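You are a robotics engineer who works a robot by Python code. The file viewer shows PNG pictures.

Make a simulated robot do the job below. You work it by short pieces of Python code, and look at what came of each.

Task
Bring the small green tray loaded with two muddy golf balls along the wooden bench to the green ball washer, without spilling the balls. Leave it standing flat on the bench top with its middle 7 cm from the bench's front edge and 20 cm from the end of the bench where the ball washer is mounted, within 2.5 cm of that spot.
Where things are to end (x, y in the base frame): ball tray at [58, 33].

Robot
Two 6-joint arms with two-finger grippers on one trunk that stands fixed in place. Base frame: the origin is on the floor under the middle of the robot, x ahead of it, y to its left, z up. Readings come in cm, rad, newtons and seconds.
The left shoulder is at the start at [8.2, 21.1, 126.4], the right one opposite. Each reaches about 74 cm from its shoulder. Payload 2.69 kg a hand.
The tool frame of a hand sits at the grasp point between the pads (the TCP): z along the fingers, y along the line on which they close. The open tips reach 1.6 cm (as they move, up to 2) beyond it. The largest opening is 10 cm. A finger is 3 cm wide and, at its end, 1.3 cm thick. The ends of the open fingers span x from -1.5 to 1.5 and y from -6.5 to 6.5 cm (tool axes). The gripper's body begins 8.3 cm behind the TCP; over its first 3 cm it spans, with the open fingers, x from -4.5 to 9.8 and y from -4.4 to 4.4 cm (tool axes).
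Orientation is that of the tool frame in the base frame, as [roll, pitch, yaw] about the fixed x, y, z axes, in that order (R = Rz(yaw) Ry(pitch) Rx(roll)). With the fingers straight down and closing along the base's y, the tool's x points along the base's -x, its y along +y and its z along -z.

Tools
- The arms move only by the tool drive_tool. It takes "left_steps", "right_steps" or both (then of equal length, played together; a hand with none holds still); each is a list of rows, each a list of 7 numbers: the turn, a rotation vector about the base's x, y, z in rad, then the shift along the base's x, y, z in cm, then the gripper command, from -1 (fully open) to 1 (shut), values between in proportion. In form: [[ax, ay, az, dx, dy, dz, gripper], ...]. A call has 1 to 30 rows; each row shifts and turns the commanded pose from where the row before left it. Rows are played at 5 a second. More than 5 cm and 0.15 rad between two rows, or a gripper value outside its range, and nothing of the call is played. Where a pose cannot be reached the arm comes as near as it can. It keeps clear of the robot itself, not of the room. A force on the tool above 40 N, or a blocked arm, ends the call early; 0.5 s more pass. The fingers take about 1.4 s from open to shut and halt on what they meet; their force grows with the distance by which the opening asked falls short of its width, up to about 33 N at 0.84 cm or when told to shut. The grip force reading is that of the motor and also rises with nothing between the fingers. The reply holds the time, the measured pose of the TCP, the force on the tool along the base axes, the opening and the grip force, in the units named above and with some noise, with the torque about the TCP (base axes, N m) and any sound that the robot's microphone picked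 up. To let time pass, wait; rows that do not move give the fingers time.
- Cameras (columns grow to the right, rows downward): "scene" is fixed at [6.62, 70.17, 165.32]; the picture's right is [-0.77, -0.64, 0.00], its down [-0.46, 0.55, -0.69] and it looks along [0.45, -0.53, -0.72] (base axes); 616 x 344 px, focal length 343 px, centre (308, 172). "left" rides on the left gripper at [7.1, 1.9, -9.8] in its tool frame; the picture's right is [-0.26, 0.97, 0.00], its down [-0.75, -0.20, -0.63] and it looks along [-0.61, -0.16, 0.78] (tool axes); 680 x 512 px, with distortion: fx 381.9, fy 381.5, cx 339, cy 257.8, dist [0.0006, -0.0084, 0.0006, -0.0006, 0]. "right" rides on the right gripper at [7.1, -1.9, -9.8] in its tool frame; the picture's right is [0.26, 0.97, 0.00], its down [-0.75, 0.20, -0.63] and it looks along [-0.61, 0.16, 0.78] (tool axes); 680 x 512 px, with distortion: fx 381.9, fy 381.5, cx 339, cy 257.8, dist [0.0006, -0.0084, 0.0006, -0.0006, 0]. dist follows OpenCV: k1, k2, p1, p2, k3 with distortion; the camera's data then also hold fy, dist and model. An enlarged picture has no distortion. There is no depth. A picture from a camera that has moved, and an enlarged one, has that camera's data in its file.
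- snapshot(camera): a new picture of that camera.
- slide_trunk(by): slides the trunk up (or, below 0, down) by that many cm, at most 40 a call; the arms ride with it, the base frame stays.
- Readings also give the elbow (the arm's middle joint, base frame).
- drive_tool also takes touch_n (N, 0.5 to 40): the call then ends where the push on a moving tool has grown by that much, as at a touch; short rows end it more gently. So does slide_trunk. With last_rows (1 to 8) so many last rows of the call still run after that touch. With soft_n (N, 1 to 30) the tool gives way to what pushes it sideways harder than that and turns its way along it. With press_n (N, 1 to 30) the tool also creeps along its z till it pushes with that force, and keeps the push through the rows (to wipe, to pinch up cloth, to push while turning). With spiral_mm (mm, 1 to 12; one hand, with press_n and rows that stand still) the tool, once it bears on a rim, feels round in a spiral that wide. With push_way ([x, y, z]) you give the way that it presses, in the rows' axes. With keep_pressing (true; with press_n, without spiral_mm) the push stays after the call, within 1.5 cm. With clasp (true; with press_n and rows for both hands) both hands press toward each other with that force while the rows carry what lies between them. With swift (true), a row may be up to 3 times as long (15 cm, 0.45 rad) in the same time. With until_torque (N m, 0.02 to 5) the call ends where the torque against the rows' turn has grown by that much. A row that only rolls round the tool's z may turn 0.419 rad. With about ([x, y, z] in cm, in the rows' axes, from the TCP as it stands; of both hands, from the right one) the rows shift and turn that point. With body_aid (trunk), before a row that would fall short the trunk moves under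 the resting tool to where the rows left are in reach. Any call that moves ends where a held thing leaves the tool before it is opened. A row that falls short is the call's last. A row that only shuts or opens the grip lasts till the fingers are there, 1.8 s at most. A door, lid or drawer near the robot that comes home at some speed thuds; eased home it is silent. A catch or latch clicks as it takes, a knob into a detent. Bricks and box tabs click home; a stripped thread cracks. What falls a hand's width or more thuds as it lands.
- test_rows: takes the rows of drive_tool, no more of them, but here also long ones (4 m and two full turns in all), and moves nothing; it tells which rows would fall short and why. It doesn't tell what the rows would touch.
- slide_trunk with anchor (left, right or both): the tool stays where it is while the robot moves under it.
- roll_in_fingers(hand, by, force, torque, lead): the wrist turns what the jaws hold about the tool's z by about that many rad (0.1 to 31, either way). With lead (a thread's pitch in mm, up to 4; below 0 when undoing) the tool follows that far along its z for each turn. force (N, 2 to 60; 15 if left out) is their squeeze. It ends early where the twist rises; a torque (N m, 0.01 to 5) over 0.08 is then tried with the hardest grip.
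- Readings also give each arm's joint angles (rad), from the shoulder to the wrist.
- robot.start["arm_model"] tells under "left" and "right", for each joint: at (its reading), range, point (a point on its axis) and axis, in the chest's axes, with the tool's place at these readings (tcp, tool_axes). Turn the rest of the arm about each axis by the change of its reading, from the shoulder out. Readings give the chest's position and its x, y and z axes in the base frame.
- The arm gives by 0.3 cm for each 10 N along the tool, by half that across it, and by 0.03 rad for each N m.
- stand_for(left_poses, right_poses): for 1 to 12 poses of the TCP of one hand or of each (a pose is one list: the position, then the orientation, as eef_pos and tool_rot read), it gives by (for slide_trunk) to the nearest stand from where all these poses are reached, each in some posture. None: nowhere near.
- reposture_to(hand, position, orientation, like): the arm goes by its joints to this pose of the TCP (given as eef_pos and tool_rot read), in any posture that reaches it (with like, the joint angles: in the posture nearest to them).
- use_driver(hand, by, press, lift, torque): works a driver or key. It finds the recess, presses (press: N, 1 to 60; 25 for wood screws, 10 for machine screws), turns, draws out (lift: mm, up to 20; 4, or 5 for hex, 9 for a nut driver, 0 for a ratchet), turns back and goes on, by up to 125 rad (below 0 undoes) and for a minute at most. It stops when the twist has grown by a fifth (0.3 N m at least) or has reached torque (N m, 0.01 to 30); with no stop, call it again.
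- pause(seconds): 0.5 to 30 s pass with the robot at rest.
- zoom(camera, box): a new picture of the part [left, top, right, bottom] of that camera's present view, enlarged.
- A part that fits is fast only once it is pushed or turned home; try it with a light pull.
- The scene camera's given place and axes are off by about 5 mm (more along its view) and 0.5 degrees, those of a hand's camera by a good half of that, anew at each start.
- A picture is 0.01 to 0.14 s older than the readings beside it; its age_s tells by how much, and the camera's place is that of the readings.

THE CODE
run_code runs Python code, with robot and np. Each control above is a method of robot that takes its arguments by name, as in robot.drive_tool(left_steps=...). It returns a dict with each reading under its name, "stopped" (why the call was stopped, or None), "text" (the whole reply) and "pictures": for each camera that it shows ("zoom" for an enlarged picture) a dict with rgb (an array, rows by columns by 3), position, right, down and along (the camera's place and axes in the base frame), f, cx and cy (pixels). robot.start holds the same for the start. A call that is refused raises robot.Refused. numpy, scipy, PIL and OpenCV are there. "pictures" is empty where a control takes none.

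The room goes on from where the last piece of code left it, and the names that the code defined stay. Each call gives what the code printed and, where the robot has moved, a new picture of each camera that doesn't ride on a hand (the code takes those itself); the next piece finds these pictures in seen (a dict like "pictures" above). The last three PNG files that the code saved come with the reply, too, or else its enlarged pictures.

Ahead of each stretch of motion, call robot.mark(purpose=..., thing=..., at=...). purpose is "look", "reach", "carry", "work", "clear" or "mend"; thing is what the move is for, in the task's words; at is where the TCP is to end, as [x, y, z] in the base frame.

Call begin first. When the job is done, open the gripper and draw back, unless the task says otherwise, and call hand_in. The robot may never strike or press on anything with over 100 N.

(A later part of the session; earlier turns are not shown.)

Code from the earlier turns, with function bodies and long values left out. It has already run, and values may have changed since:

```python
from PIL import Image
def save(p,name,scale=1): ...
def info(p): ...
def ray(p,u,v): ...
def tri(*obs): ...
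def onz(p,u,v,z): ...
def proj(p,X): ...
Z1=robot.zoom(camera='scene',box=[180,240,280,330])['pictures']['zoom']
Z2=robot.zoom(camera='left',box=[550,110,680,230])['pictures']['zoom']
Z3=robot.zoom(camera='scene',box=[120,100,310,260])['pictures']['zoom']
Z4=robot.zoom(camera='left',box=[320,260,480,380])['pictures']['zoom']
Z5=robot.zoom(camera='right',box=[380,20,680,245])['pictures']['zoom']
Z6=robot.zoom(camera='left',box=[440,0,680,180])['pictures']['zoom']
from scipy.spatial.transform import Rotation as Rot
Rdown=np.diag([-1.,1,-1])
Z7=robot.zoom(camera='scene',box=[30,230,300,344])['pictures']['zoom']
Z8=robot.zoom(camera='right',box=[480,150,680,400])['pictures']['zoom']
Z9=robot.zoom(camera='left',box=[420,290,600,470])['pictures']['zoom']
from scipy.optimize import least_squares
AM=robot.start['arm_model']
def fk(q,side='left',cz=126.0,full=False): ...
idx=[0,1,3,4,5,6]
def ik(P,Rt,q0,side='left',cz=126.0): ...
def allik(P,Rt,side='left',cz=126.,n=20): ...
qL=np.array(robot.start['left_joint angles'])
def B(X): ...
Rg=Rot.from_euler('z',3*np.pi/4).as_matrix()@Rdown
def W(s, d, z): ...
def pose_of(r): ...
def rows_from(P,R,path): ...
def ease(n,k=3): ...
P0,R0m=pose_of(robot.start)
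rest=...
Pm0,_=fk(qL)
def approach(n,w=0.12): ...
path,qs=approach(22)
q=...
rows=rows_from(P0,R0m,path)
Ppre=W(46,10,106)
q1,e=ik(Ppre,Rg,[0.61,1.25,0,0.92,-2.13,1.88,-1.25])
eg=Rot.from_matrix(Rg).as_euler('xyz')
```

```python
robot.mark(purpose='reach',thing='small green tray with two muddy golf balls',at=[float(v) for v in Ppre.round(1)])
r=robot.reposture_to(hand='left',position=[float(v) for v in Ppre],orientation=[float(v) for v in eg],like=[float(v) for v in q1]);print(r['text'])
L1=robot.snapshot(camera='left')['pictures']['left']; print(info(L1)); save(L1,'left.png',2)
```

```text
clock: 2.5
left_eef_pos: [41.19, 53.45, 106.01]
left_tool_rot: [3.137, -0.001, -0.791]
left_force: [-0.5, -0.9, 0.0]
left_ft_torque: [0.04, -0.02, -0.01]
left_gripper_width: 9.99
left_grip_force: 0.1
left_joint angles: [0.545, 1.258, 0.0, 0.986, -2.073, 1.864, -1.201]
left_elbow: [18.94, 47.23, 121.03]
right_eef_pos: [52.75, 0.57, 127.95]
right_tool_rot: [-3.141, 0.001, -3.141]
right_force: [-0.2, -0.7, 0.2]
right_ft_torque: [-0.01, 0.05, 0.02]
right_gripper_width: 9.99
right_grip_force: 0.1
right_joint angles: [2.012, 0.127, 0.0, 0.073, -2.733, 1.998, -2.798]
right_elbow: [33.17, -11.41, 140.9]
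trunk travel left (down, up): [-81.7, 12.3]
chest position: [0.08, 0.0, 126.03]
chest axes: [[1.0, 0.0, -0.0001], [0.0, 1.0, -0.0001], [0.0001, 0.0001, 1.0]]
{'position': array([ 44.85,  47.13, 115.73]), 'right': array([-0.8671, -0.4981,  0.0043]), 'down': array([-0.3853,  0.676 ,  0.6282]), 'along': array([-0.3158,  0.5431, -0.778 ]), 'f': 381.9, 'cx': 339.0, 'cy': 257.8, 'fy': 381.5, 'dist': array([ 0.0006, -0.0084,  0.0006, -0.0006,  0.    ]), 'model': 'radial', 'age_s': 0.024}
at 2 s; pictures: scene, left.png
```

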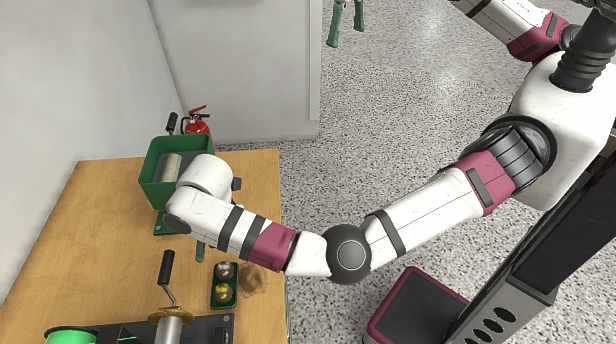

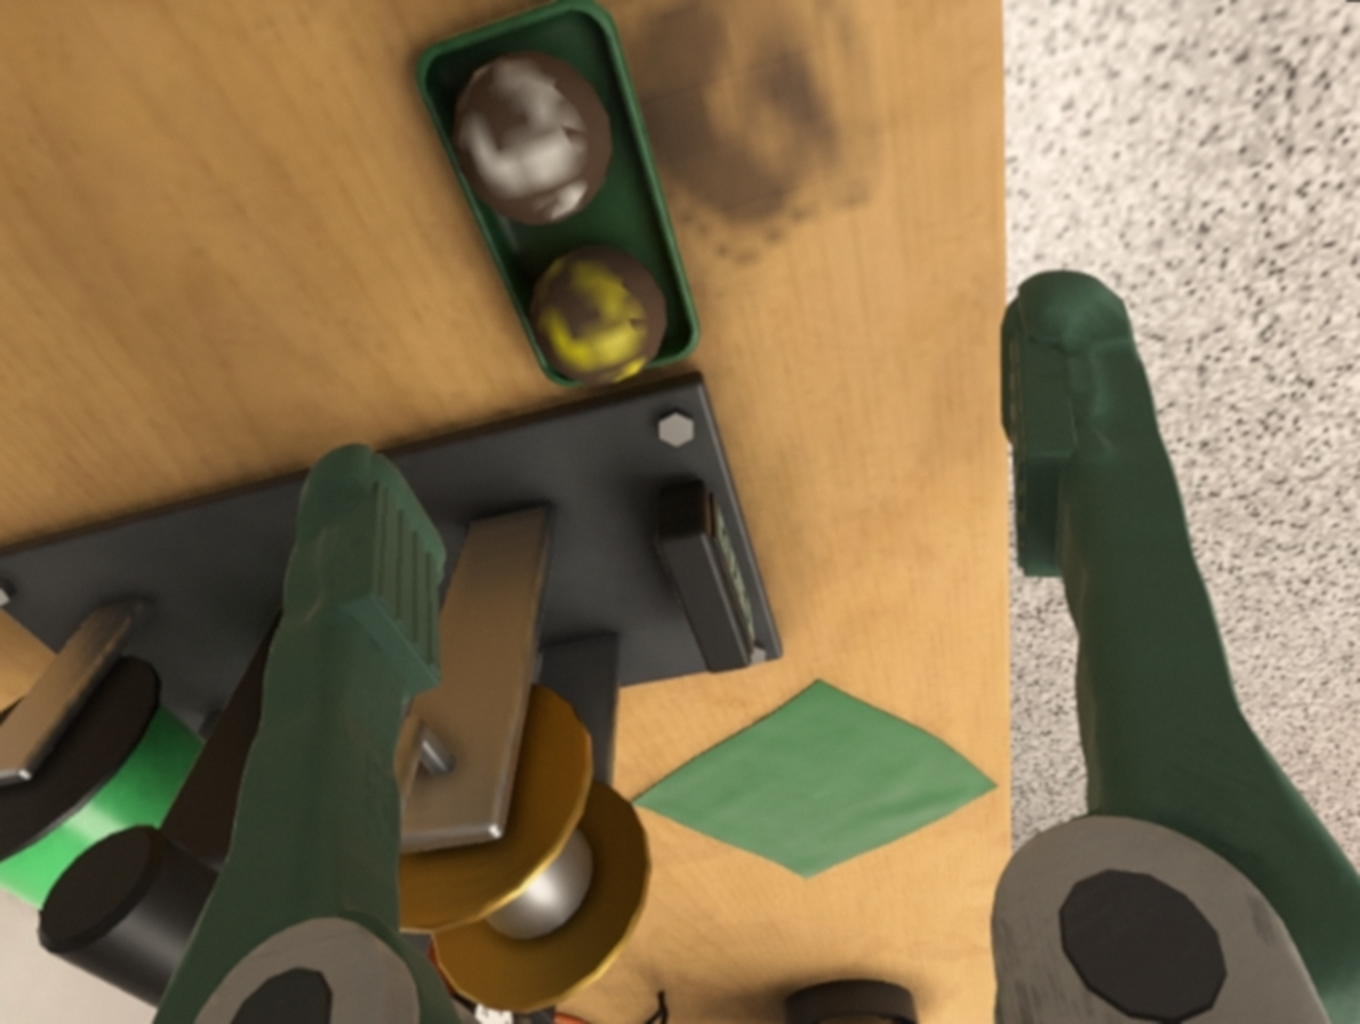

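```python
Z10=robot.zoom(camera='left',box=[140,0,440,226])['pictures']['zoom']; save(Z10,'z1.png',2)
Z11=robot.zoom(camera='scene',box=[195,255,255,325])['pictures']['zoom']; save(Z11,'z2.png',2)
Z12=robot.zoom(camera='scene',box=[140,145,300,300])['pictures']['zoom']; save(Z12,'z3.png',2)
def T(name,*o):
    X=tri(*o);print(name,X,B(X[0]))
T('bolt all',(Z1,294,299),(Z2,561,55),(L1,338,214.5))
T('bolt LL',(Z2,561,55),(L1,338,214.5))
T('bolt SL',(Z1,294,299),(L1,338,214.5))
T('yellow LL',(Z2,435,236),(L1,299,158))
T('yellow SL',(Z1,279,204),(L1,299,158))
T('white LL',(Z2,283,373),(L1,266,69))
T('white SL',(Z1,287,116.5),(L1,266,69))
T('handle tip',(Z1,77,46),(L1,51,445))
T('upright',(Z7,685/2,516/2),(L1,249,415))
```

```text
bolt all (array([37.15, 60.22, 92.42]), [0.42, 0.68, 0.34]) [53.6 11.9 92.4]
bolt LL (array([37.06, 60.83, 91.56]), [0.35, 0.35]) [54.1 12.2 91.6]
bolt SL (array([37.47, 59.94, 92.48]), [0.01, 0.01]) [53.2 11.9 92.5]
yellow LL (array([41.66, 57.89, 92.4 ]), [0.39, 0.39]) [48.8 13.4 92.4]
yellow SL (array([41.89, 57.1 , 93.26]), [0.01, 0.01]) [48.1 13.  93.3]
white LL (array([45.55, 54.03, 92.54]), [0.46, 0.46]) [43.3 13.4 92.5]
white SL (array([45.66, 53.31, 93.42]), [0.04, 0.04]) [42.7 13.  93.4]
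handle tip (array([ 46.65,  61.29, 110.47]), [0.12, 0.12]) [ 47.7  19.3 110.5]
upright (array([ 39.63,  65.59, 105.56]), [0.1, 0.1]) [ 55.7  17.4 105.6]
at 2 s; pictures: z1.png, z2.png, z3.png
```

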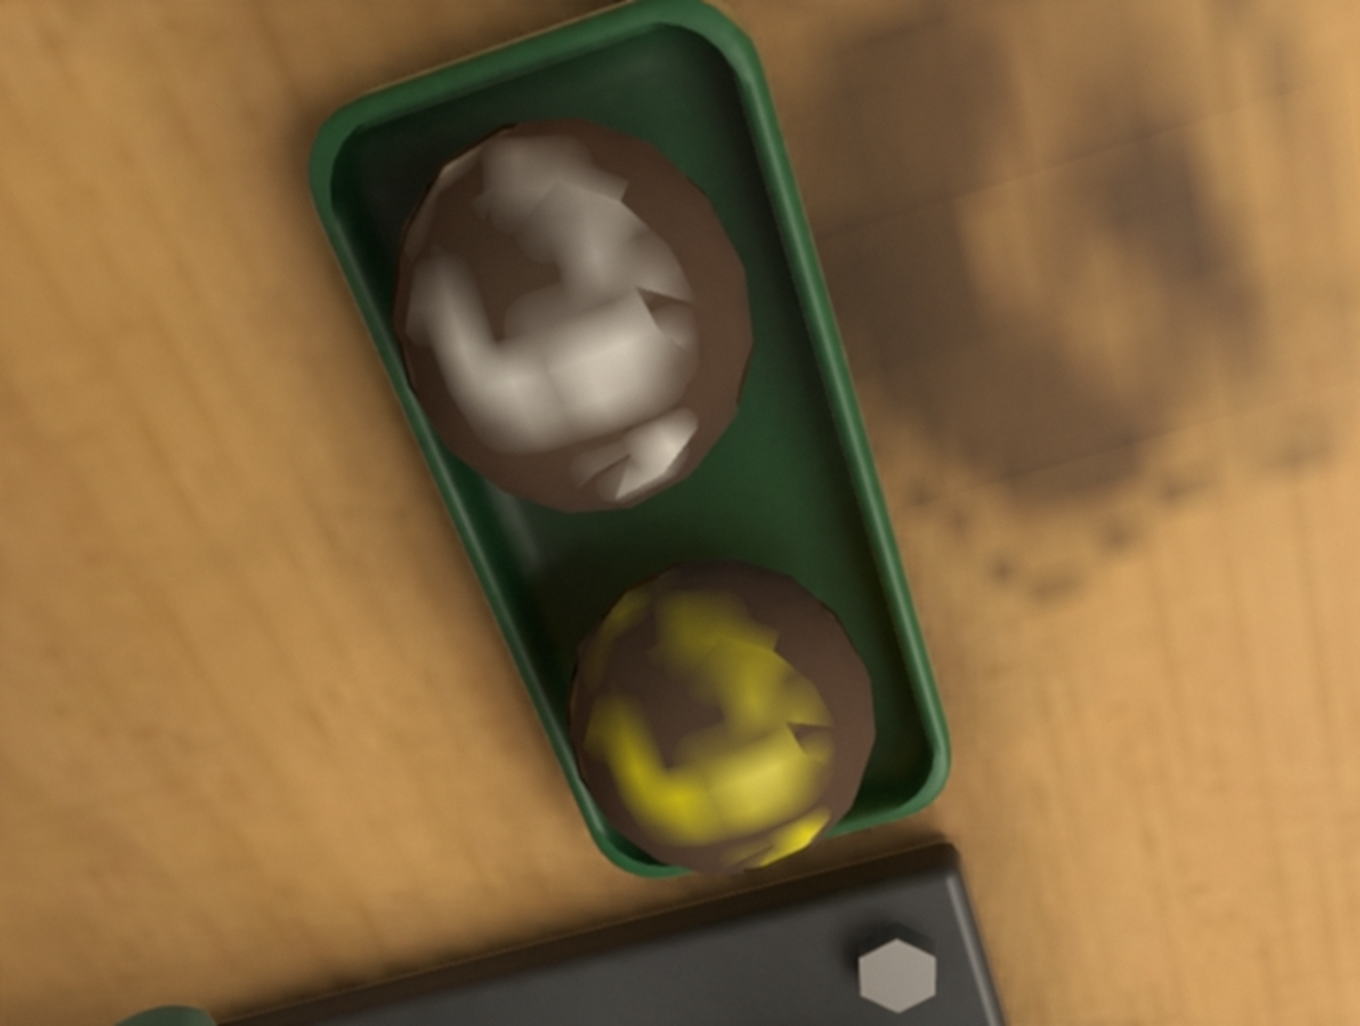

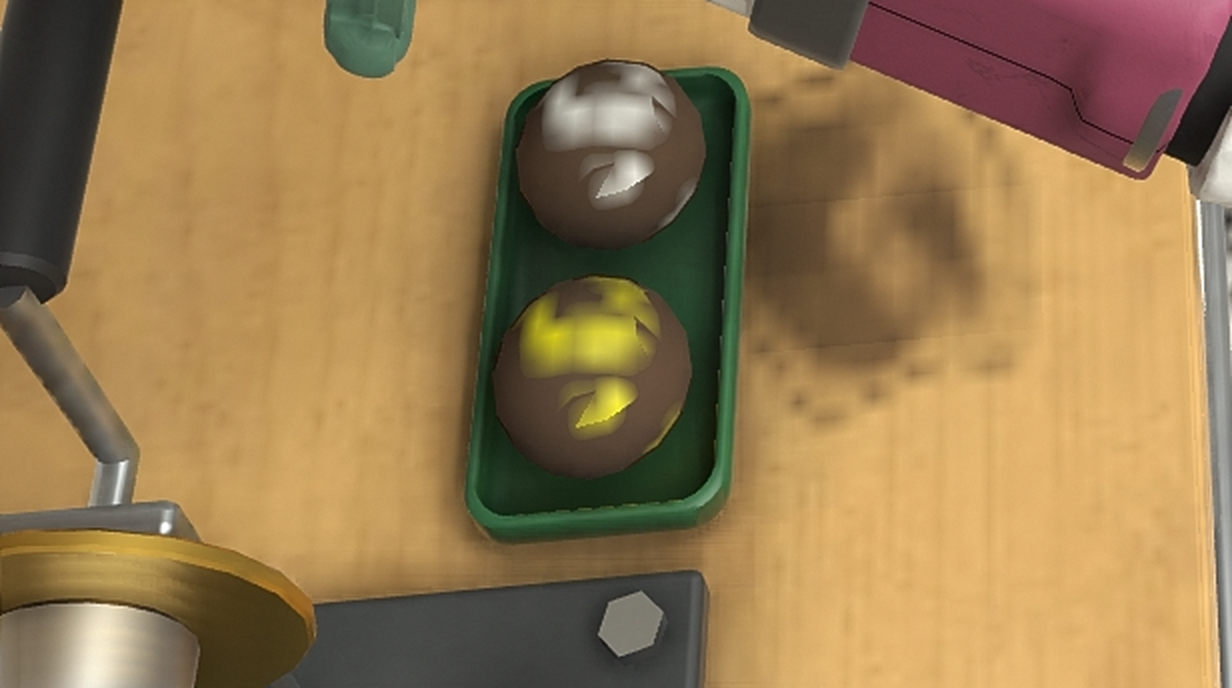

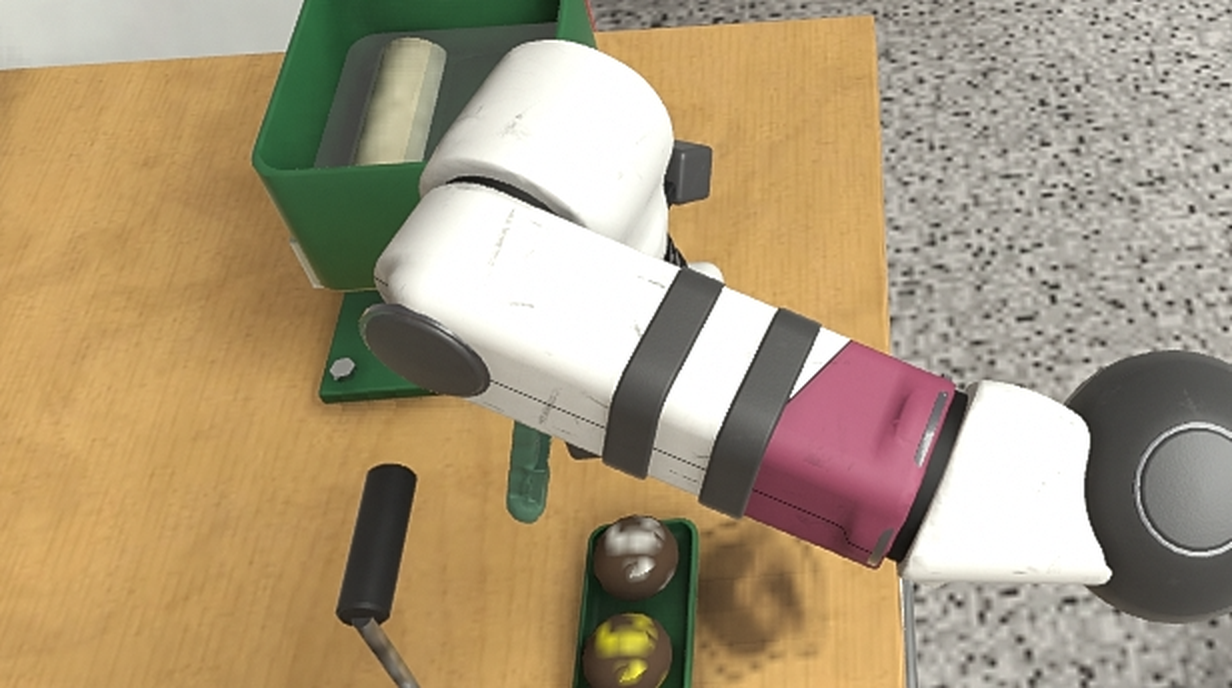

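```python
qc=np.array(r['left_joint angles']);Pc,Rc=pose_of(r)
def frames(q,side='left',cz=126.0):
    m=AM[side]; R=np.eye(3); t=np.zeros(3); out=[];c=np.array([0.08,0.01,cz])
    for i in range(7):
        a=np.array(m['axis'][i],float); p=np.array(m['point'][i],float)
        out.append((R@p+t+c,R@a))
        if np.linalg.norm(a)<0.5: continue
        Ri=Rot.from_rotvec(a/np.linalg.norm(a)*(q[i]-m['at'][i])).as_matrix()
        t=R@(p-Ri@p)+t; R=R@Ri
    return out
F=frames(qc);print(fk(qc)[0],Pc)
for p,a in F: print(p.round(1),B(p),a.round(3))
# bundle adjustment with mount errors
obs={'corner':[(Z3,'s',444,104),(Z4,'l',100,307),(Z5,'r',60,362)],
'boltfar':[(Z3,'s',325.5,161.5),(Z4,'l',567,301)],
'boltnear':[(Z3,'s',314,265.5),(Z5,'r',636,367)],
'bolt':[(Z11,'s',631/2,624/2),(Z2,'l',561,55),(Z10,'l',897/2,975/2)],
'ytip':[(Z11,'s',637/2,318/2),(Z2,'l',422,236),(Z10,'l',787/2,724/2)],
'wtip':[(Z11,'s',653/2,97/2),(Z2,'l',264,376),(Z10,'l',638/2,289/2)],
'wtip2':[(Z11,'s',596/2,199/2),(Z2,'l',350,353),(Z10,'l',614/2,499/2)],
'ytip2':[(Z11,'s',576/2,428/2),(Z2,'l',515,208)],
'yellow':[(Z11,'s',593/2,377/2),(Z2,'l',435,236),(Z10,'l',722/2,718/2)],
'white':[(Z11,'s',611/2,154/2),(Z2,'l',283,373),(Z10,'l',573/2,320/2)],
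'H':[(Z8,'r',537,261),(Z9,'l',295,243)],
'upright':[(Z11,'s',168/2,508/2),(L1,'l',247.5,415)],
}
names=list(obs)
def corr(p,e):
    M=np.array([p['right'],p['down'],p['along']]).T
    M2=M@Rot.from_rotvec(e[3:]).as_matrix()
    q=dict(p);q['position']=np.array(p['position'])+M@e[:3];q['right'],q['down'],q['along']=M2.T
    return q
sig={'s':np.array([.4,.4,.7,.007,.007,.007]),'l':np.array([.25,.25,.35,.004,.004,.004]),'r':np.array([.25,.25,.35,.004,.004,.004])}
def res(x):
    E={'s':x[:6]*sig['s'],'l':x[6:12]*sig['l'],'r':x[12:18]*sig['r']};out=list(x[:18])
    for i,n in enumerate(names):
        X=x[18+3*i:21+3*i]
        for p,c,u,v in obs[n]:
            out+=list((proj(corr(p,E[c]),X)-[u,v])/p['f']/0.0015)
    return np.array(out)
x0=np.r_[np.zeros(18),np.concatenate([tri(*[(p,u,v) for p,c,u,v in obs[n]])[0] for n in names])]
s=least_squares(res,x0);x=s.x;E={'s':x[:6]*sig['s'],'l':x[6:12]*sig['l'],'r':x[12:18]*sig['r']}
cov=np.linalg.inv(s.jac.T@s.jac);sd=np.sqrt(np.diag(cov))
print(x[:18].round(2),np.abs(s.fun[18:]).max(),s.cost)
for i,n in enumerate(names): print(n,x[18+3*i:21+3*i].round(2),B(x[18+3*i:21+3*i]),sd[18+3*i:21+3*i].round(2))
Z13=robot.zoom(camera='left',box=[0,340,230,512])['pictures']['zoom']; save(Z13,'z1.png',2)
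Z14=robot.zoom(camera='scene',box=[150,148,290,250])['pictures']['zoom']
from PIL import ImageDraw
def overlay(p,c,pts,name,sc=2,rad=3):
    im=Image.fromarray(p['rgb']).resize((p['rgb'].shape[1]*sc,p['rgb'].shape[0]*sc),Image.LANCZOS);d=ImageDraw.Draw(im);pc=corr(p,E[c])
    for X,col in pts:
        u,v=proj(pc,X)*sc;d.ellipse([u-rad,v-rad,u+rad,v+rad],fill=col)
    im.save(name)
Wc=F[5][0]+Pc-fk(qc)[0];a6=F[5][1];a5=F[4][1]
overlay(Z14,'s',[(Wc+a6*k,'red') for k in range(-10,11)]+[(Wc+a5*k,'blue') for k in range(0,24,2)]+[(Wc-np.array([0,0,k]),'green') for k in range(0,22,2)],'z2.png')
```

```text
[ 41.28292413  53.48436357 106.08245478] [ 41.19  53.45 106.01]
[  7.1  14.8 126. ] [ 42.8 -41.5 126. ] [ 0.    -0.955 -0.296]
[  8.   21.1 126.3] [ 46.6 -36.4 126.3] [ 0.855 -0.153  0.495]
[ 10.6  29.1 124.3] [ 50.4 -28.9 124.3] [0. 0. 0.]
[ 19.   47.4 121.1] [ 57.4 -10.1 121.1] [ 0.424 -0.343 -0.838]
[ 25.   52.6 122. ] [ 56.9  -2.1 122. ] [-0.878 -0.384 -0.287]
[ 41.3  53.6 126.6] [ 46.   10.1 126.6] [-0.4    0.917 -0.003]
[ 41.3  53.5 121.1] [ 46.   10.1 121.1] [0.001 0.003 1.   ]
[ 0.    1.1  -0.52 -0.37 -0.45  0.04 -0.3   1.04  0.42 -0.56 -0.71  0.41
 -0.08  0.03  0.19 -0.07 -0.07 -0.25] 2.9090776342913354 23.797142901958786
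corner [66.87 13.87 90.26] [-0.1  0.1 90.3] [0.33 0.18 0.48]
boltfar [70.01 33.97 91.83] [11.8 16.5 91.8] [0.42 0.16 0.5 ]
boltnear [57.47 46.27 92.17] [29.4 16.4 92.2] [0.26 0.18 0.42]
bolt [37.26 60.61 92.06] [53.8 12.2 92.1] [0.09 0.15 0.35]
ytip [41.13 56.71 94.08] [48.3 12.2 94.1] [0.1  0.14 0.36]
wtip [45.05 52.91 93.92] [42.9 12.3 93.9] [0.13 0.12 0.39]
wtip2 [44.35 55.13 94.22] [45.  13.4 94.2] [0.12 0.14 0.38]
ytip2 [40.59 58.95 94.13] [50.3 13.4 94.1] [0.14 0.17 0.39]
yellow [41.77 57.68 92.85] [48.6 13.3 92.9] [0.1  0.15 0.37]
white [45.62 53.91 92.89] [43.2 13.4 92.9] [0.13 0.13 0.4 ]
H [ 66.11  37.51 104.53] [ 17.1  16.3 104.5] [0.32 0.16 0.36]
upright [ 39.45  66.44 105.34] [ 56.4  17.9 105.3] [0.13 0.21 0.26]
at 2 s; pictures: z1.png, z2.png
```

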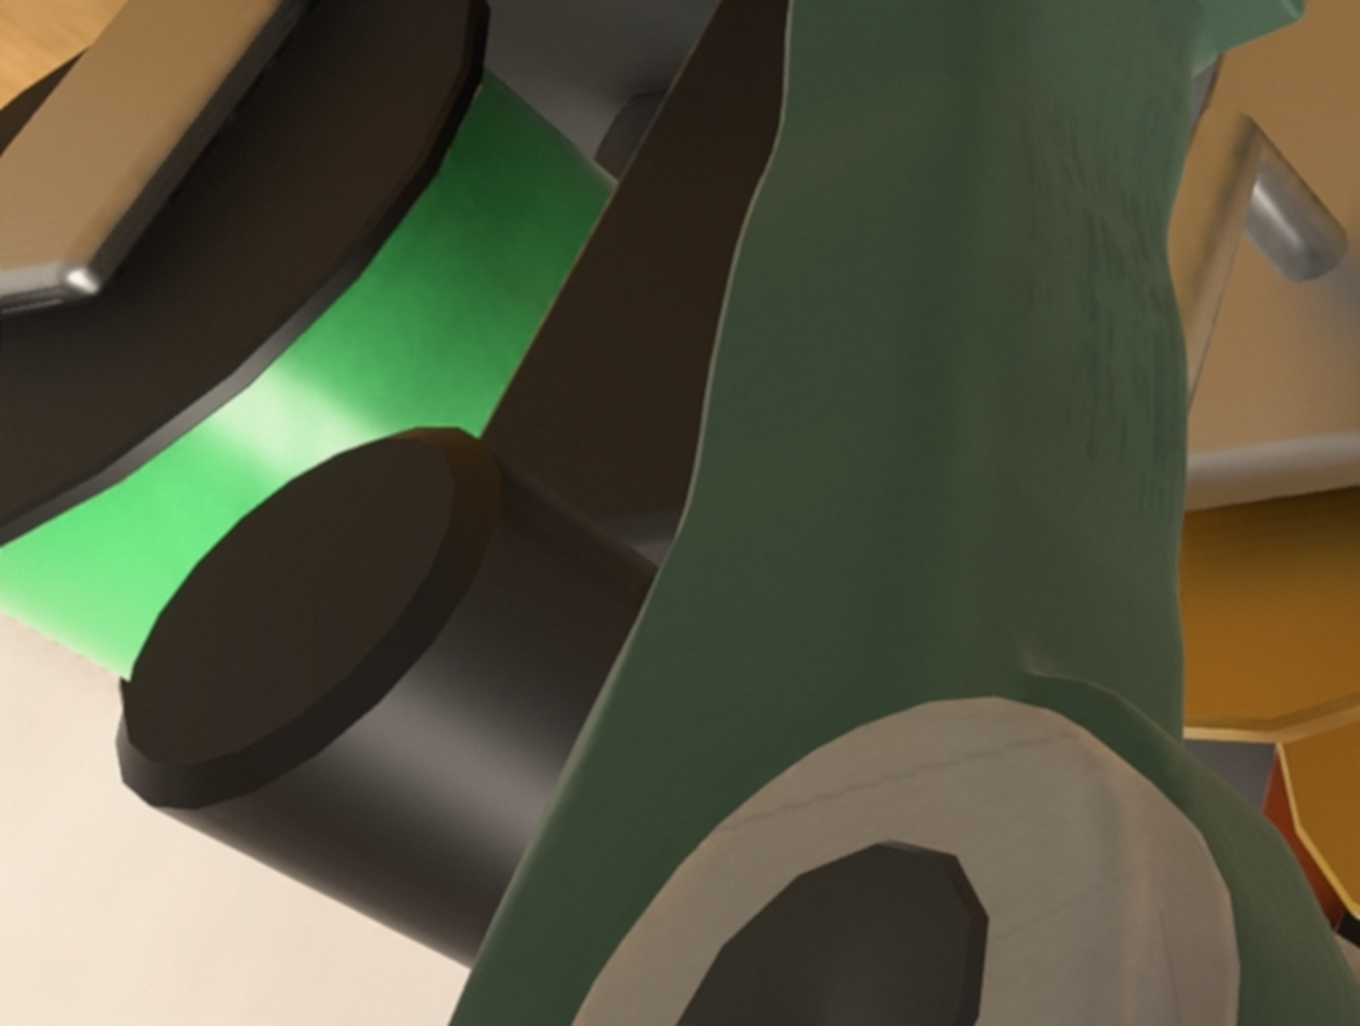

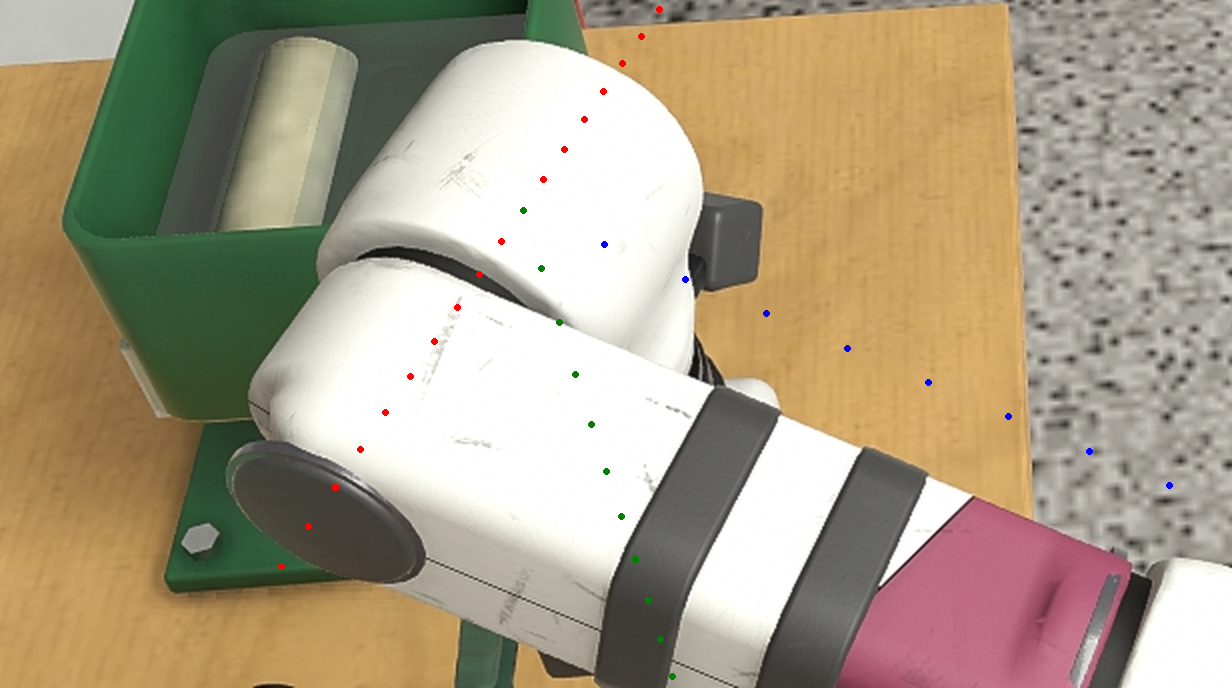

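```python
cs=lambda p:corr(p,E['s']); cl=lambda p:corr(p,E['l']); cr=lambda p:corr(p,E['r'])
def Bf(X):
    X=np.array(X,float); return np.array([(52.8-(X[0]-X[1]))/2**.5,(X[0]+X[1]-80.6)/2**.5,X[2]])
for z in (109,109.5,110,110.5,111):
    print(z,'hand cap',Bf(onz(cl(Z13),290/2,600/2,z)).round(2),'scene axis',Bf(onz(cs(Z12),392/2,480/2,z)).round(2),Bf(onz(cs(Z12),364/2,612/2,z)).round(2),'edges',Bf(onz(cs(Z12),368/2,476/2,z)).round(2),Bf(onz(cs(Z12),417/2,482/2,z)).round(2))
u=np.cross(a6,[0,0,1.]);u/=np.linalg.norm(u)
def circ(k,rr,col): return [(Wc+a6*k+rr*(np.cos(t)*u+np.sin(t)*np.array([0,0,1])),col) for t in np.linspace(0,2*np.pi,60)]
overlay(Z14,'s',circ(8.5,2.2,'red')+circ(7,2.8,'blue')+circ(3.2,3.0,'blue')+circ(2.2,3.9,'green')+circ(-3,3.8,'green'),'z2.png',rad=1.5)
for z in (91.6,92,92.4):
    print('rim z',z)
    print(' hand back',[Bf(onz(cl(Z10),a/2,b/2,z))[:2].round(2) for a,b in [(318,215),(590,830)]],'front',[Bf(onz(cl(Z10),a/2,b/2,z))[:2].round(2) for a,b in [(766,85),(947,735)]],'ends',[Bf(onz(cl(Z10),a/2,b/2,z))[:2].round(2) for a,b in [(380,90),(610,10),(680,875),(890,822)]])
    print(' scene back',[Bf(onz(cs(Z11),a/2,b/2,z))[:2].round(2) for a,b in [(505,125),(466,490)]],'front',[Bf(onz(cs(Z11),a/2,b/2,z))[:2].round(2) for a,b in [(746,100),(726,470)]],'ends',[Bf(onz(cs(Z11),a/2,b/2,z))[:2].round(2) for a,b in [(700,68),(550,79),(600,517)]])
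    print(' L0 front',[Bf(onz(cl(Z2),a,b,z))[:2].round(2) for a,b in [(215,305),(395,128)]],'back',[Bf(onz(cl(Z2),a,b,z))[:2].round(2) for a,b in [(385,334)]],'end',[Bf(onz(cl(Z2),a,b,z))[:2].round(2) for a,b in [(490,140)]])
for z in (89.8,90.2,90.6): print('bottom',z,Bf(onz(cs(Z11),600/2,535/2,z)).round(2),Bf(onz(cl(Z2),300,190,z)).round(2),'edge',Bf(onz(cl(L1),501.5,20,z)).round(2),Bf(onz(cl(L1),505.5,410,z)).round(2),Bf(onz(cl(Z6),240,356,z)).round(2),Bf(onz(cr(Z5),678,57,z)).round(2))
```

```text
109 hand cap [ 50.18  22.51 109.  ] scene axis [ 47.69  20.24 109.  ] [ 53.54  20.2  109.  ] edges [ 47.41  21.28 109.  ] [ 47.87  19.18 109.  ]
109.5 hand cap [ 49.36  21.46 109.5 ] scene axis [ 48.    20.04 109.5 ] [ 53.79  20.   109.5 ] edges [ 47.72  21.06 109.5 ] [ 48.18  18.99 109.5 ]
110 hand cap [ 48.56  20.41 110.  ] scene axis [ 48.31  19.83 110.  ] [ 54.05  19.8  110.  ] edges [ 48.03  20.85 110.  ] [ 48.49  18.79 110.  ]
110.5 hand cap [ 47.75  19.35 110.5 ] scene axis [ 48.62  19.63 110.5 ] [ 54.31  19.59 110.5 ] edges [ 48.34  20.64 110.5 ] [ 48.8  18.6 110.5]
111 hand cap [ 46.94  18.29 111.  ] scene axis [ 48.93  19.43 111.  ] [ 54.57  19.39 111.  ] edges [ 48.66  20.42 111.  ] [ 49.11  18.41 111.  ]
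rim z 91.6
 hand back [array([41.44, 16.27]), array([50.29, 16.18])] front [array([41.61, 10.45]), array([50.23, 10.43])] ends [array([40.44, 14.93]), array([40.41, 11.99]), array([51.41, 15.1 ]), array([51.39, 11.64])]
 scene back [array([41.65, 16.24]), array([50.48, 16.17])] front [array([41.48, 10.54]), array([50.53, 10.48])] ends [array([40.52, 11.69]), array([40.51, 15.28]), array([51.34, 13.17])]
 L0 front [array([43.62, 10.71]), array([50.15, 10.48])] back [array([45.63, 16.33])] end [array([51.31, 13.25])]
rim z 92
 hand back [array([41.41, 16.14]), array([50.1 , 16.04])] front [array([41.56, 10.42]), array([50.05, 10.39])] ends [array([40.41, 14.81]), array([40.39, 11.92]), array([51.2 , 14.98]), array([51.19, 11.58])]
 scene back [array([41.87, 16.13]), array([50.66, 16.07])] front [array([41.71, 10.47]), array([50.7 , 10.41])] ends [array([40.76, 11.61]), array([40.74, 15.18]), array([51.51, 13.09])]
 L0 front [array([43.66, 10.37]), array([50.13, 10.14])] back [array([45.66, 15.94])] end [array([51.29, 12.88])]
rim z 92.4
 hand back [array([41.37, 16.  ]), array([49.92, 15.91])] front [array([41.52, 10.38]), array([49.87, 10.35])] ends [array([40.39, 14.71]), array([40.37, 11.86]), array([51.  , 14.87]), array([50.99, 11.52])]
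 scene back [array([42.09, 16.03]), array([50.84, 15.97])] front [array([41.93, 10.39]), array([50.88, 10.33])] ends [array([40.99, 11.53]), array([40.98, 15.08]), array([51.68, 13.  ])]
 L0 front [array([43.71, 10.03]), array([50.13,  9.79])] back [array([45.69, 15.54])] end [array([51.27, 12.52])]
bottom 89.8 [50.98 13.52 89.8 ] [47.43 11.23 89.8 ] edge [44.82 -0.19 89.8 ] [89.92 -0.47 89.8 ] [45.62  0.25 89.8 ] [33.11  0.3  89.8 ]
bottom 90.2 [51.15 13.44 90.2 ] [47.45 10.89 90.2 ] edge [ 4.474e+01 -6.000e-02  9.020e+01] [89.13 -0.33 90.2 ] [4.564e+01 1.000e-02 9.020e+01] [3.287e+01 8.000e-02 9.020e+01]
bottom 90.6 [51.32 13.35 90.6 ] [47.45 10.56 90.6 ] edge [4.465e+01 7.000e-02 9.060e+01] [88.35 -0.2  90.6 ] [45.67 -0.23 90.6 ] [32.62 -0.13 90.6 ]
at 2 s; pictures: z2.png
```

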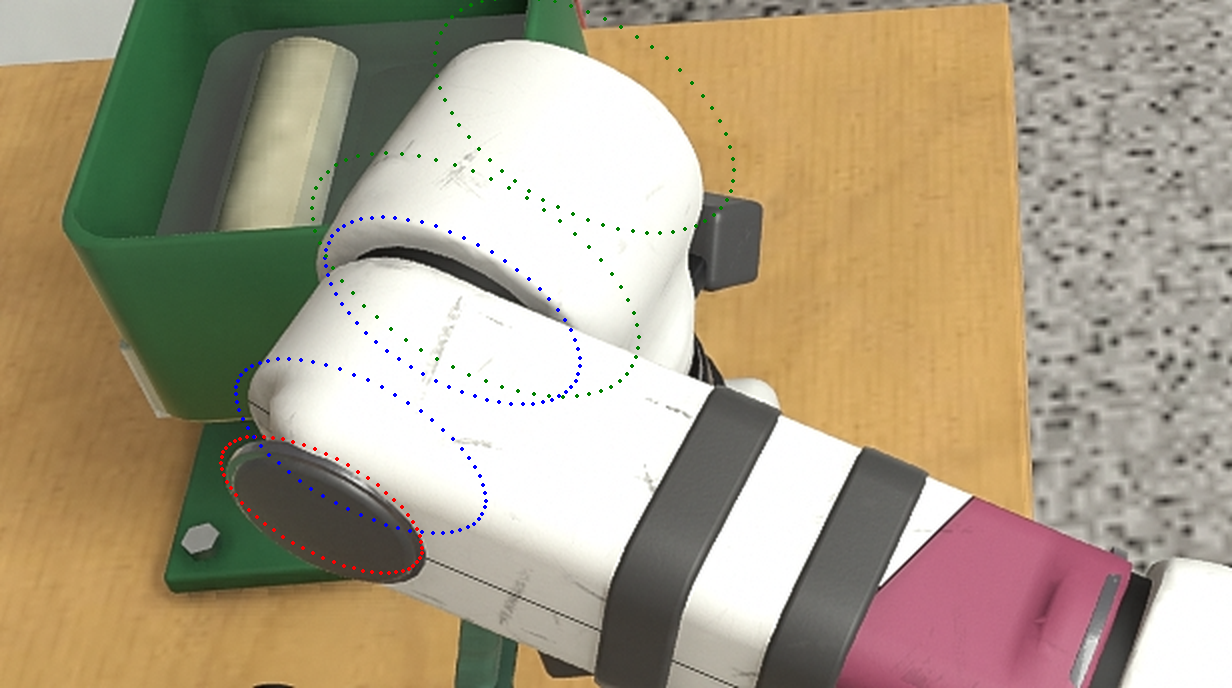

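```python
es=np.array([-1,1,0])/2**.5; ed=np.array([1,1,0])/2**.5; ez=np.array([0,0,1.])
def Rt(tilt=0,roll=0,yaw=0): # tilt>0: wrist leans to the washer; roll>0: wrist leans to the front edge (deg)
    return Rot.from_euler('z',np.radians(yaw)).as_matrix()@Rot.from_rotvec(-es*np.radians(roll)).as_matrix()@Rot.from_rotvec(ed*np.radians(tilt)).as_matrix()@Rg
print(-Rt(10,0)[:,2]@es,-Rt(0,10)[:,2]@ed)
def cyl(c,a,k0,k1,rr):
    u=np.cross(a,[0.1,0.2,1.]);u/=np.linalg.norm(u);v=np.cross(a,u);t=np.linspace(0,2*np.pi,48)
    return np.concatenate([c+a*k+rr*(np.outer(np.cos(t),u)+np.outer(np.sin(t),v)) for k in np.linspace(k0,k1,12)])
def parts(q,cz=126.):
    F=frames(q,cz=cz);P,R=fk(q,cz=cz);c,a=F[5]
    box=np.array([[x,y,z] for x in np.linspace(-4.5,9.8,15) for y in (-4.4,0,4.4) for z in np.linspace(-8.3,-14,7)])
    return {'fore':np.r_[cyl(c,a,3,7.6,2.8),cyl(c,a,7.6,8.7,2.2),cyl(c+a*5.5,F[4][1],0,18,3.5)],'wrist':np.r_[cyl(c,a,-3,2.8,3.7),cyl(c,R[:,2],0,7,3.9)],'body':P+box@R.T}
def segd(X,A,Bp,rr):
    t=np.clip((X-A)@(Bp-A)/((Bp-A)@(Bp-A)),0,1);return np.linalg.norm(X-A-np.outer(t,Bp-A),axis=1).min()-rr
def boxd(X,lo,hi):
    Y=np.array([Bf(x) for x in X]);return np.linalg.norm(np.maximum(0,np.maximum(np.array(lo)-Y,Y-np.array(hi))),axis=1).min()
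def clear(q,cz=126.):
    p=parts(q,cz);o={k:round(float(segd(v,W(48.1,19.75,110.25),W(54.2,19.75,110.25),1.05)),1) for k,v in p.items()}
    o['washer']=round(float(boxd(np.concatenate(list(p.values())),[12.5,16.3,90],[29.5,31,109.2])),1);return o
qg=[0.59,1.02,0,0.55,-2.3,1.51,-1.44];qp=[1.05,0.55,0,0.3,-2.72,1.45,-1.07]
for ds,tilt,roll in [(0,0,0),(1,0,0),(0,5,0),(0,8,0),(0,12,0),(0,16,0),(0,20,0),(0,0,3),(0,0,5),(0,5,3),(0,4,4),(0.5,3,4)]:
    q,e=ik(W(45.9-ds,13.3,92.1),Rt(tilt,roll),qg);o=[(ds,tilt,roll),clear(q),q.round(2)]
    print(*o)
    for cz in (126,119):
        q2,e2=ik(W(20-ds,7.2,92.1),Rt(tilt,0),qp,cz=cz);print('     goal',cz,q2.round(2),round(e2,2),clear(q2,cz)['washer'])
q,e=ik(W(45.9,13.3,92.1),Rt(),[0.51,0.87,0,1.0,0.78,-1.68,2.08]);print('flip',q.round(2),e,clear(q))
Z15=robot.zoom(camera='scene',box=[310,0,390,55])['pictures']['zoom']; save(Z15,'z1.png',2)
```

```text
-0.1736481776669303 -0.1736481776669303
(0, 0, 0) {'fore': 2.4, 'wrist': 1.9, 'body': 3.6, 'washer': 6.6} [ 0.64  1.01  0.    0.46 -2.33  1.48 -1.48]
     goal 126 [ 1.05  0.55  0.    0.31 -2.72  1.45 -1.07] 0.0 3.9
     goal 119 [ 1.03  0.6   0.    0.62 -2.69  1.74 -0.99] 0.0 3.5
(1, 0, 0) {'fore': 2.3, 'wrist': 2.0, 'body': 3.6, 'washer': 5.6} [ 0.66  0.99  0.    0.46 -2.35  1.48 -1.47]
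     goal 126 [ 1.14  0.53  0.    0.11 -2.74  1.34 -1.1 ] 0.15 4.2
     goal 119 [ 1.07  0.58  0.    0.55 -2.71  1.7  -1.  ] 0.0 3.6
(0, 5, 0) {'fore': 2.4, 'wrist': 2.2, 'body': 3.3, 'washer': 5.4} [ 0.67  0.99  0.    0.48 -2.45  1.51 -1.44]
     goal 126 [ 1.15  0.52  0.    0.13 -2.83  1.39 -1.07] 0.43 4.6
     goal 119 [ 1.11  0.57  0.    0.49 -2.8   1.73 -1.01] 0.0 3.8
(0, 8, 0) {'fore': 2.4, 'wrist': 2.8, 'body': 3.1, 'washer': 4.7} [ 0.69  0.97  0.    0.48 -2.52  1.52 -1.42]
     goal 126 [ 1.14  0.51  0.    0.17 -2.86  1.43 -1.05] 0.87 4.8
     goal 119 [ 1.16  0.56  0.    0.4  -2.86  1.71 -1.02] 0.13 4.0
(0, 12, 0) {'fore': 2.4, 'wrist': 3.8, 'body': 3.1, 'washer': 3.9} [ 0.72  0.95  0.    0.47 -2.62  1.54 -1.4 ]
     goal 126 [ 1.09  0.51  0.    0.27 -2.86  1.5  -1.03] 1.94 4.9
     goal 119 [ 1.12  0.56  0.    0.48 -2.86  1.76 -1.01] 1.36 4.2
(0, 16, 0) {'fore': 2.4, 'wrist': 4.7, 'body': 3.3, 'washer': 3.1} [ 0.76  0.92  0.    0.45 -2.72  1.55 -1.38]
     goal 126 [ 1.07  0.51  0.    0.33 -2.86  1.55 -1.02] 3.15 4.9
     goal 119 [ 1.1   0.56  0.    0.53 -2.86  1.8  -1.  ] 2.62 4.4
(0, 20, 0) {'fore': 2.9, 'wrist': 5.6, 'body': 3.8, 'washer': 2.4} [ 0.8   0.89  0.    0.4  -2.82  1.55 -1.37]
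     goal 126 [ 1.05  0.52  0.    0.37 -2.86  1.59 -1.01] 4.4 5.0
     goal 119 [ 1.09  0.56  0.    0.56 -2.86  1.84 -0.99] 3.88 4.5
(0, 0, 3) {'fore': 2.9, 'wrist': 2.7, 'body': 3.8, 'washer': 6.6} [ 0.55  1.02  0.    0.61 -2.29  1.46 -1.41]
     goal 126 [ 1.05  0.55  0.    0.31 -2.72  1.45 -1.07] 0.0 3.9
     goal 119 [ 1.03  0.6   0.    0.62 -2.69  1.74 -0.99] 0.0 3.5
(0, 0, 5) {'fore': 3.3, 'wrist': 3.3, 'body': 4.0, 'washer': 6.6} [ 0.51  1.03  0.    0.69 -2.27  1.45 -1.37]
     goal 126 [ 1.05  0.55  0.    0.31 -2.72  1.45 -1.07] 0.0 3.9
     goal 119 [ 1.03  0.6   0.    0.62 -2.69  1.74 -0.99] 0.0 3.5
(0, 5, 3) {'fore': 2.9, 'wrist': 3.1, 'body': 3.5, 'washer': 5.4} [ 0.59  1.    0.    0.62 -2.41  1.5  -1.37]
     goal 126 [ 1.15  0.52  0.    0.13 -2.83  1.39 -1.07] 0.43 4.6
     goal 119 [ 1.11  0.57  0.    0.49 -2.8   1.73 -1.01] 0.0 3.8
(0, 4, 4) {'fore': 3.1, 'wrist': 3.3, 'body': 3.7, 'washer': 5.6} [ 0.56  1.    0.    0.66 -2.38  1.49 -1.35]
     goal 126 [ 1.15  0.52  0.    0.13 -2.81  1.38 -1.08] 0.3 4.4
     goal 119 [ 1.09  0.58  0.    0.52 -2.78  1.73 -1.01] 0.0 3.7
(0.5, 3, 4) {'fore': 3.1, 'wrist': 3.3, 'body': 3.7, 'washer': 5.4} [ 0.56  1.    0.    0.66 -2.36  1.49 -1.35]
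     goal 126 [ 1.15  0.52  0.    0.12 -2.79  1.37 -1.08] 0.35 4.5
     goal 119 [ 1.1   0.58  0.    0.51 -2.77  1.72 -1.01] 0.0 3.7
flip [ 0.57  0.86  0.    0.92  0.75 -1.66  2.04] 8.930711614111176e-15 {'fore': 7.2, 'wrist': 1.4, 'body': 3.6, 'washer': 6.6}
at 2 s; pictures: z1.png
```

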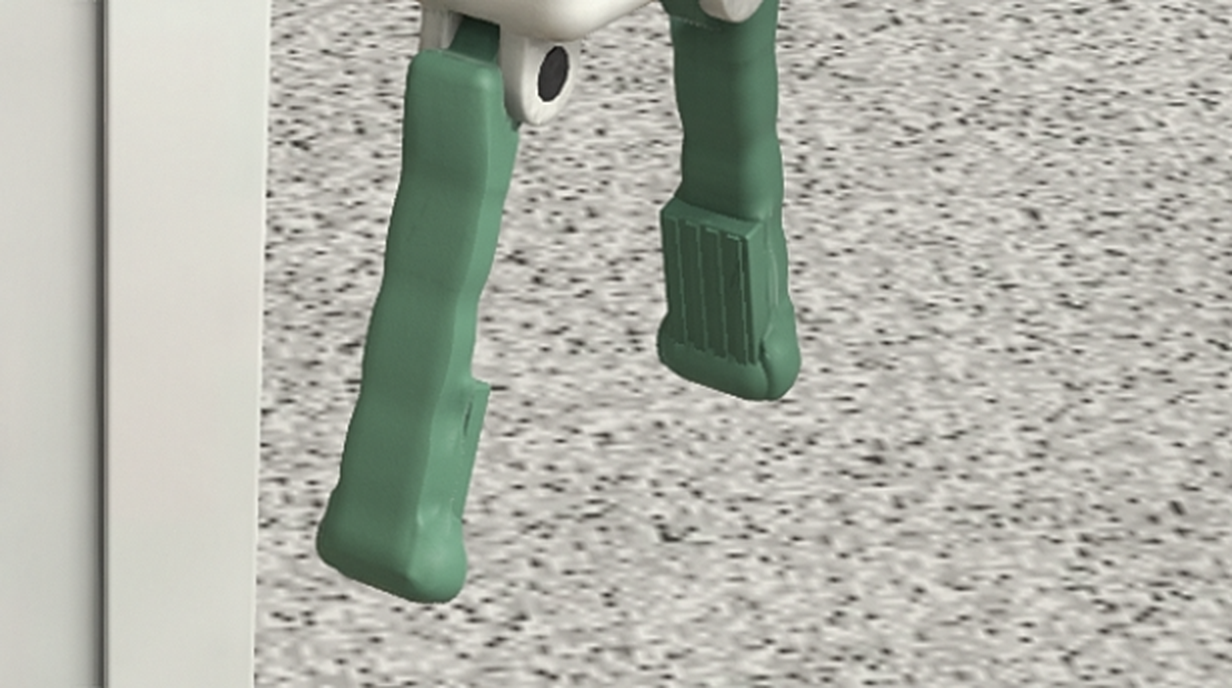

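```python
Pc,Rc=pose_of(r);Pa=W(45.9,12.7,96.5)
path=[(Pc+(Pa-Pc)*t,Rg,-1+0.4*t) for t in ease(8,2)]
q=qc.copy()
for P,R,g in path:
    q,e=ik(P,R,q);print(B(P),clear(q),round(e,2))
rows=rows_from(Pc,Rc,path)
tt=robot.test_rows(left_steps=rows_from(Pc,Rc,path+[(W(45.9,13.3,91.8),Rg,-.6),(W(45,12,94.5),Rg,-.6),(W(38,7.3,95),Rg,-.6),(W(20,7.2,95),Rg,-.6),(W(20,7.2,92),Rg,-.6)]))['text'];print(tt)
if 'short' not in tt:
    robot.mark(purpose='reach',thing='small green tray with two muddy golf balls',at=[float(v) for v in W(45.9,13.3,92.3).round(1)])
    r=robot.drive_tool(left_steps=rows);print(r['text'])
    L2=robot.snapshot(camera='left')['pictures']['left']; save(L2,'left.png',2)
    Z16=robot.zoom(camera='scene',box=[140,200,300,330])['pictures']['zoom']; save(Z16,'z1.png',2)
```

```text
[ 46.   10.1 105.5] {'fore': 13.0, 'wrist': 9.5, 'body': 5.3, 'washer': 8.3} 0.0
[ 46.   10.4 104.4] {'fore': 12.0, 'wrist': 8.5, 'body': 4.5, 'washer': 7.7} 0.0
[ 46.   10.9 102.8] {'fore': 10.5, 'wrist': 7.0, 'body': 3.5, 'washer': 7.0} 0.0
[ 46.   11.3 101.3] {'fore': 9.1, 'wrist': 5.5, 'body': 3.0, 'washer': 6.7} 0.0
[45.9 11.8 99.7] {'fore': 7.7, 'wrist': 4.2, 'body': 2.5, 'washer': 6.6} 0.0
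[45.9 12.2 98.1] {'fore': 6.3, 'wrist': 3.1, 'body': 2.1, 'washer': 6.6} 0.0
[45.9 12.5 97. ] {'fore': 5.4, 'wrist': 2.6, 'body': 1.8, 'washer': 6.6} 0.0
[45.9 12.7 96.5] {'fore': 4.9, 'wrist': 2.5, 'body': 1.6, 'washer': 6.6} 0.0
every row is in reach
clock: 4.4
left_eef_pos: [43.18, 55.59, 96.36]
left_tool_rot: [-3.136, 0.0, -0.784]
left_force: [0.1, 0.4, -0.1]
left_ft_torque: [0.04, -0.02, 0.04]
left_gripper_width: 8.0
left_grip_force: 0.0
left_joint angles: [0.585, 1.084, 0.0, 0.67, -2.262, 1.614, -1.382]
left_elbow: [21.6, 45.14, 117.62]
right_eef_pos: [52.75, 0.6, 127.95]
right_tool_rot: [-3.141, 0.001, -3.141]
right_force: [-0.3, -0.4, 0.6]
right_ft_torque: [0.01, 0.02, -0.03]
right_gripper_width: 9.99
right_grip_force: 0.1
right_joint angles: [2.014, 0.127, 0.0, 0.072, -2.733, 1.998, -2.798]
right_elbow: [33.09, -11.36, 141.02]
left joints allow a turn about the tool's z of: [1.571, -4.363]
trunk travel left (down, up): [-81.7, 12.3]
chest position: [0.08, 0.02, 126.03]
chest axes: [[1.0, 0.0, -0.0001], [0.0, 1.0, -0.0003], [0.0001, 0.0003, 1.0]]
at 4 s; pictures: scene, left.png, z1.png
```

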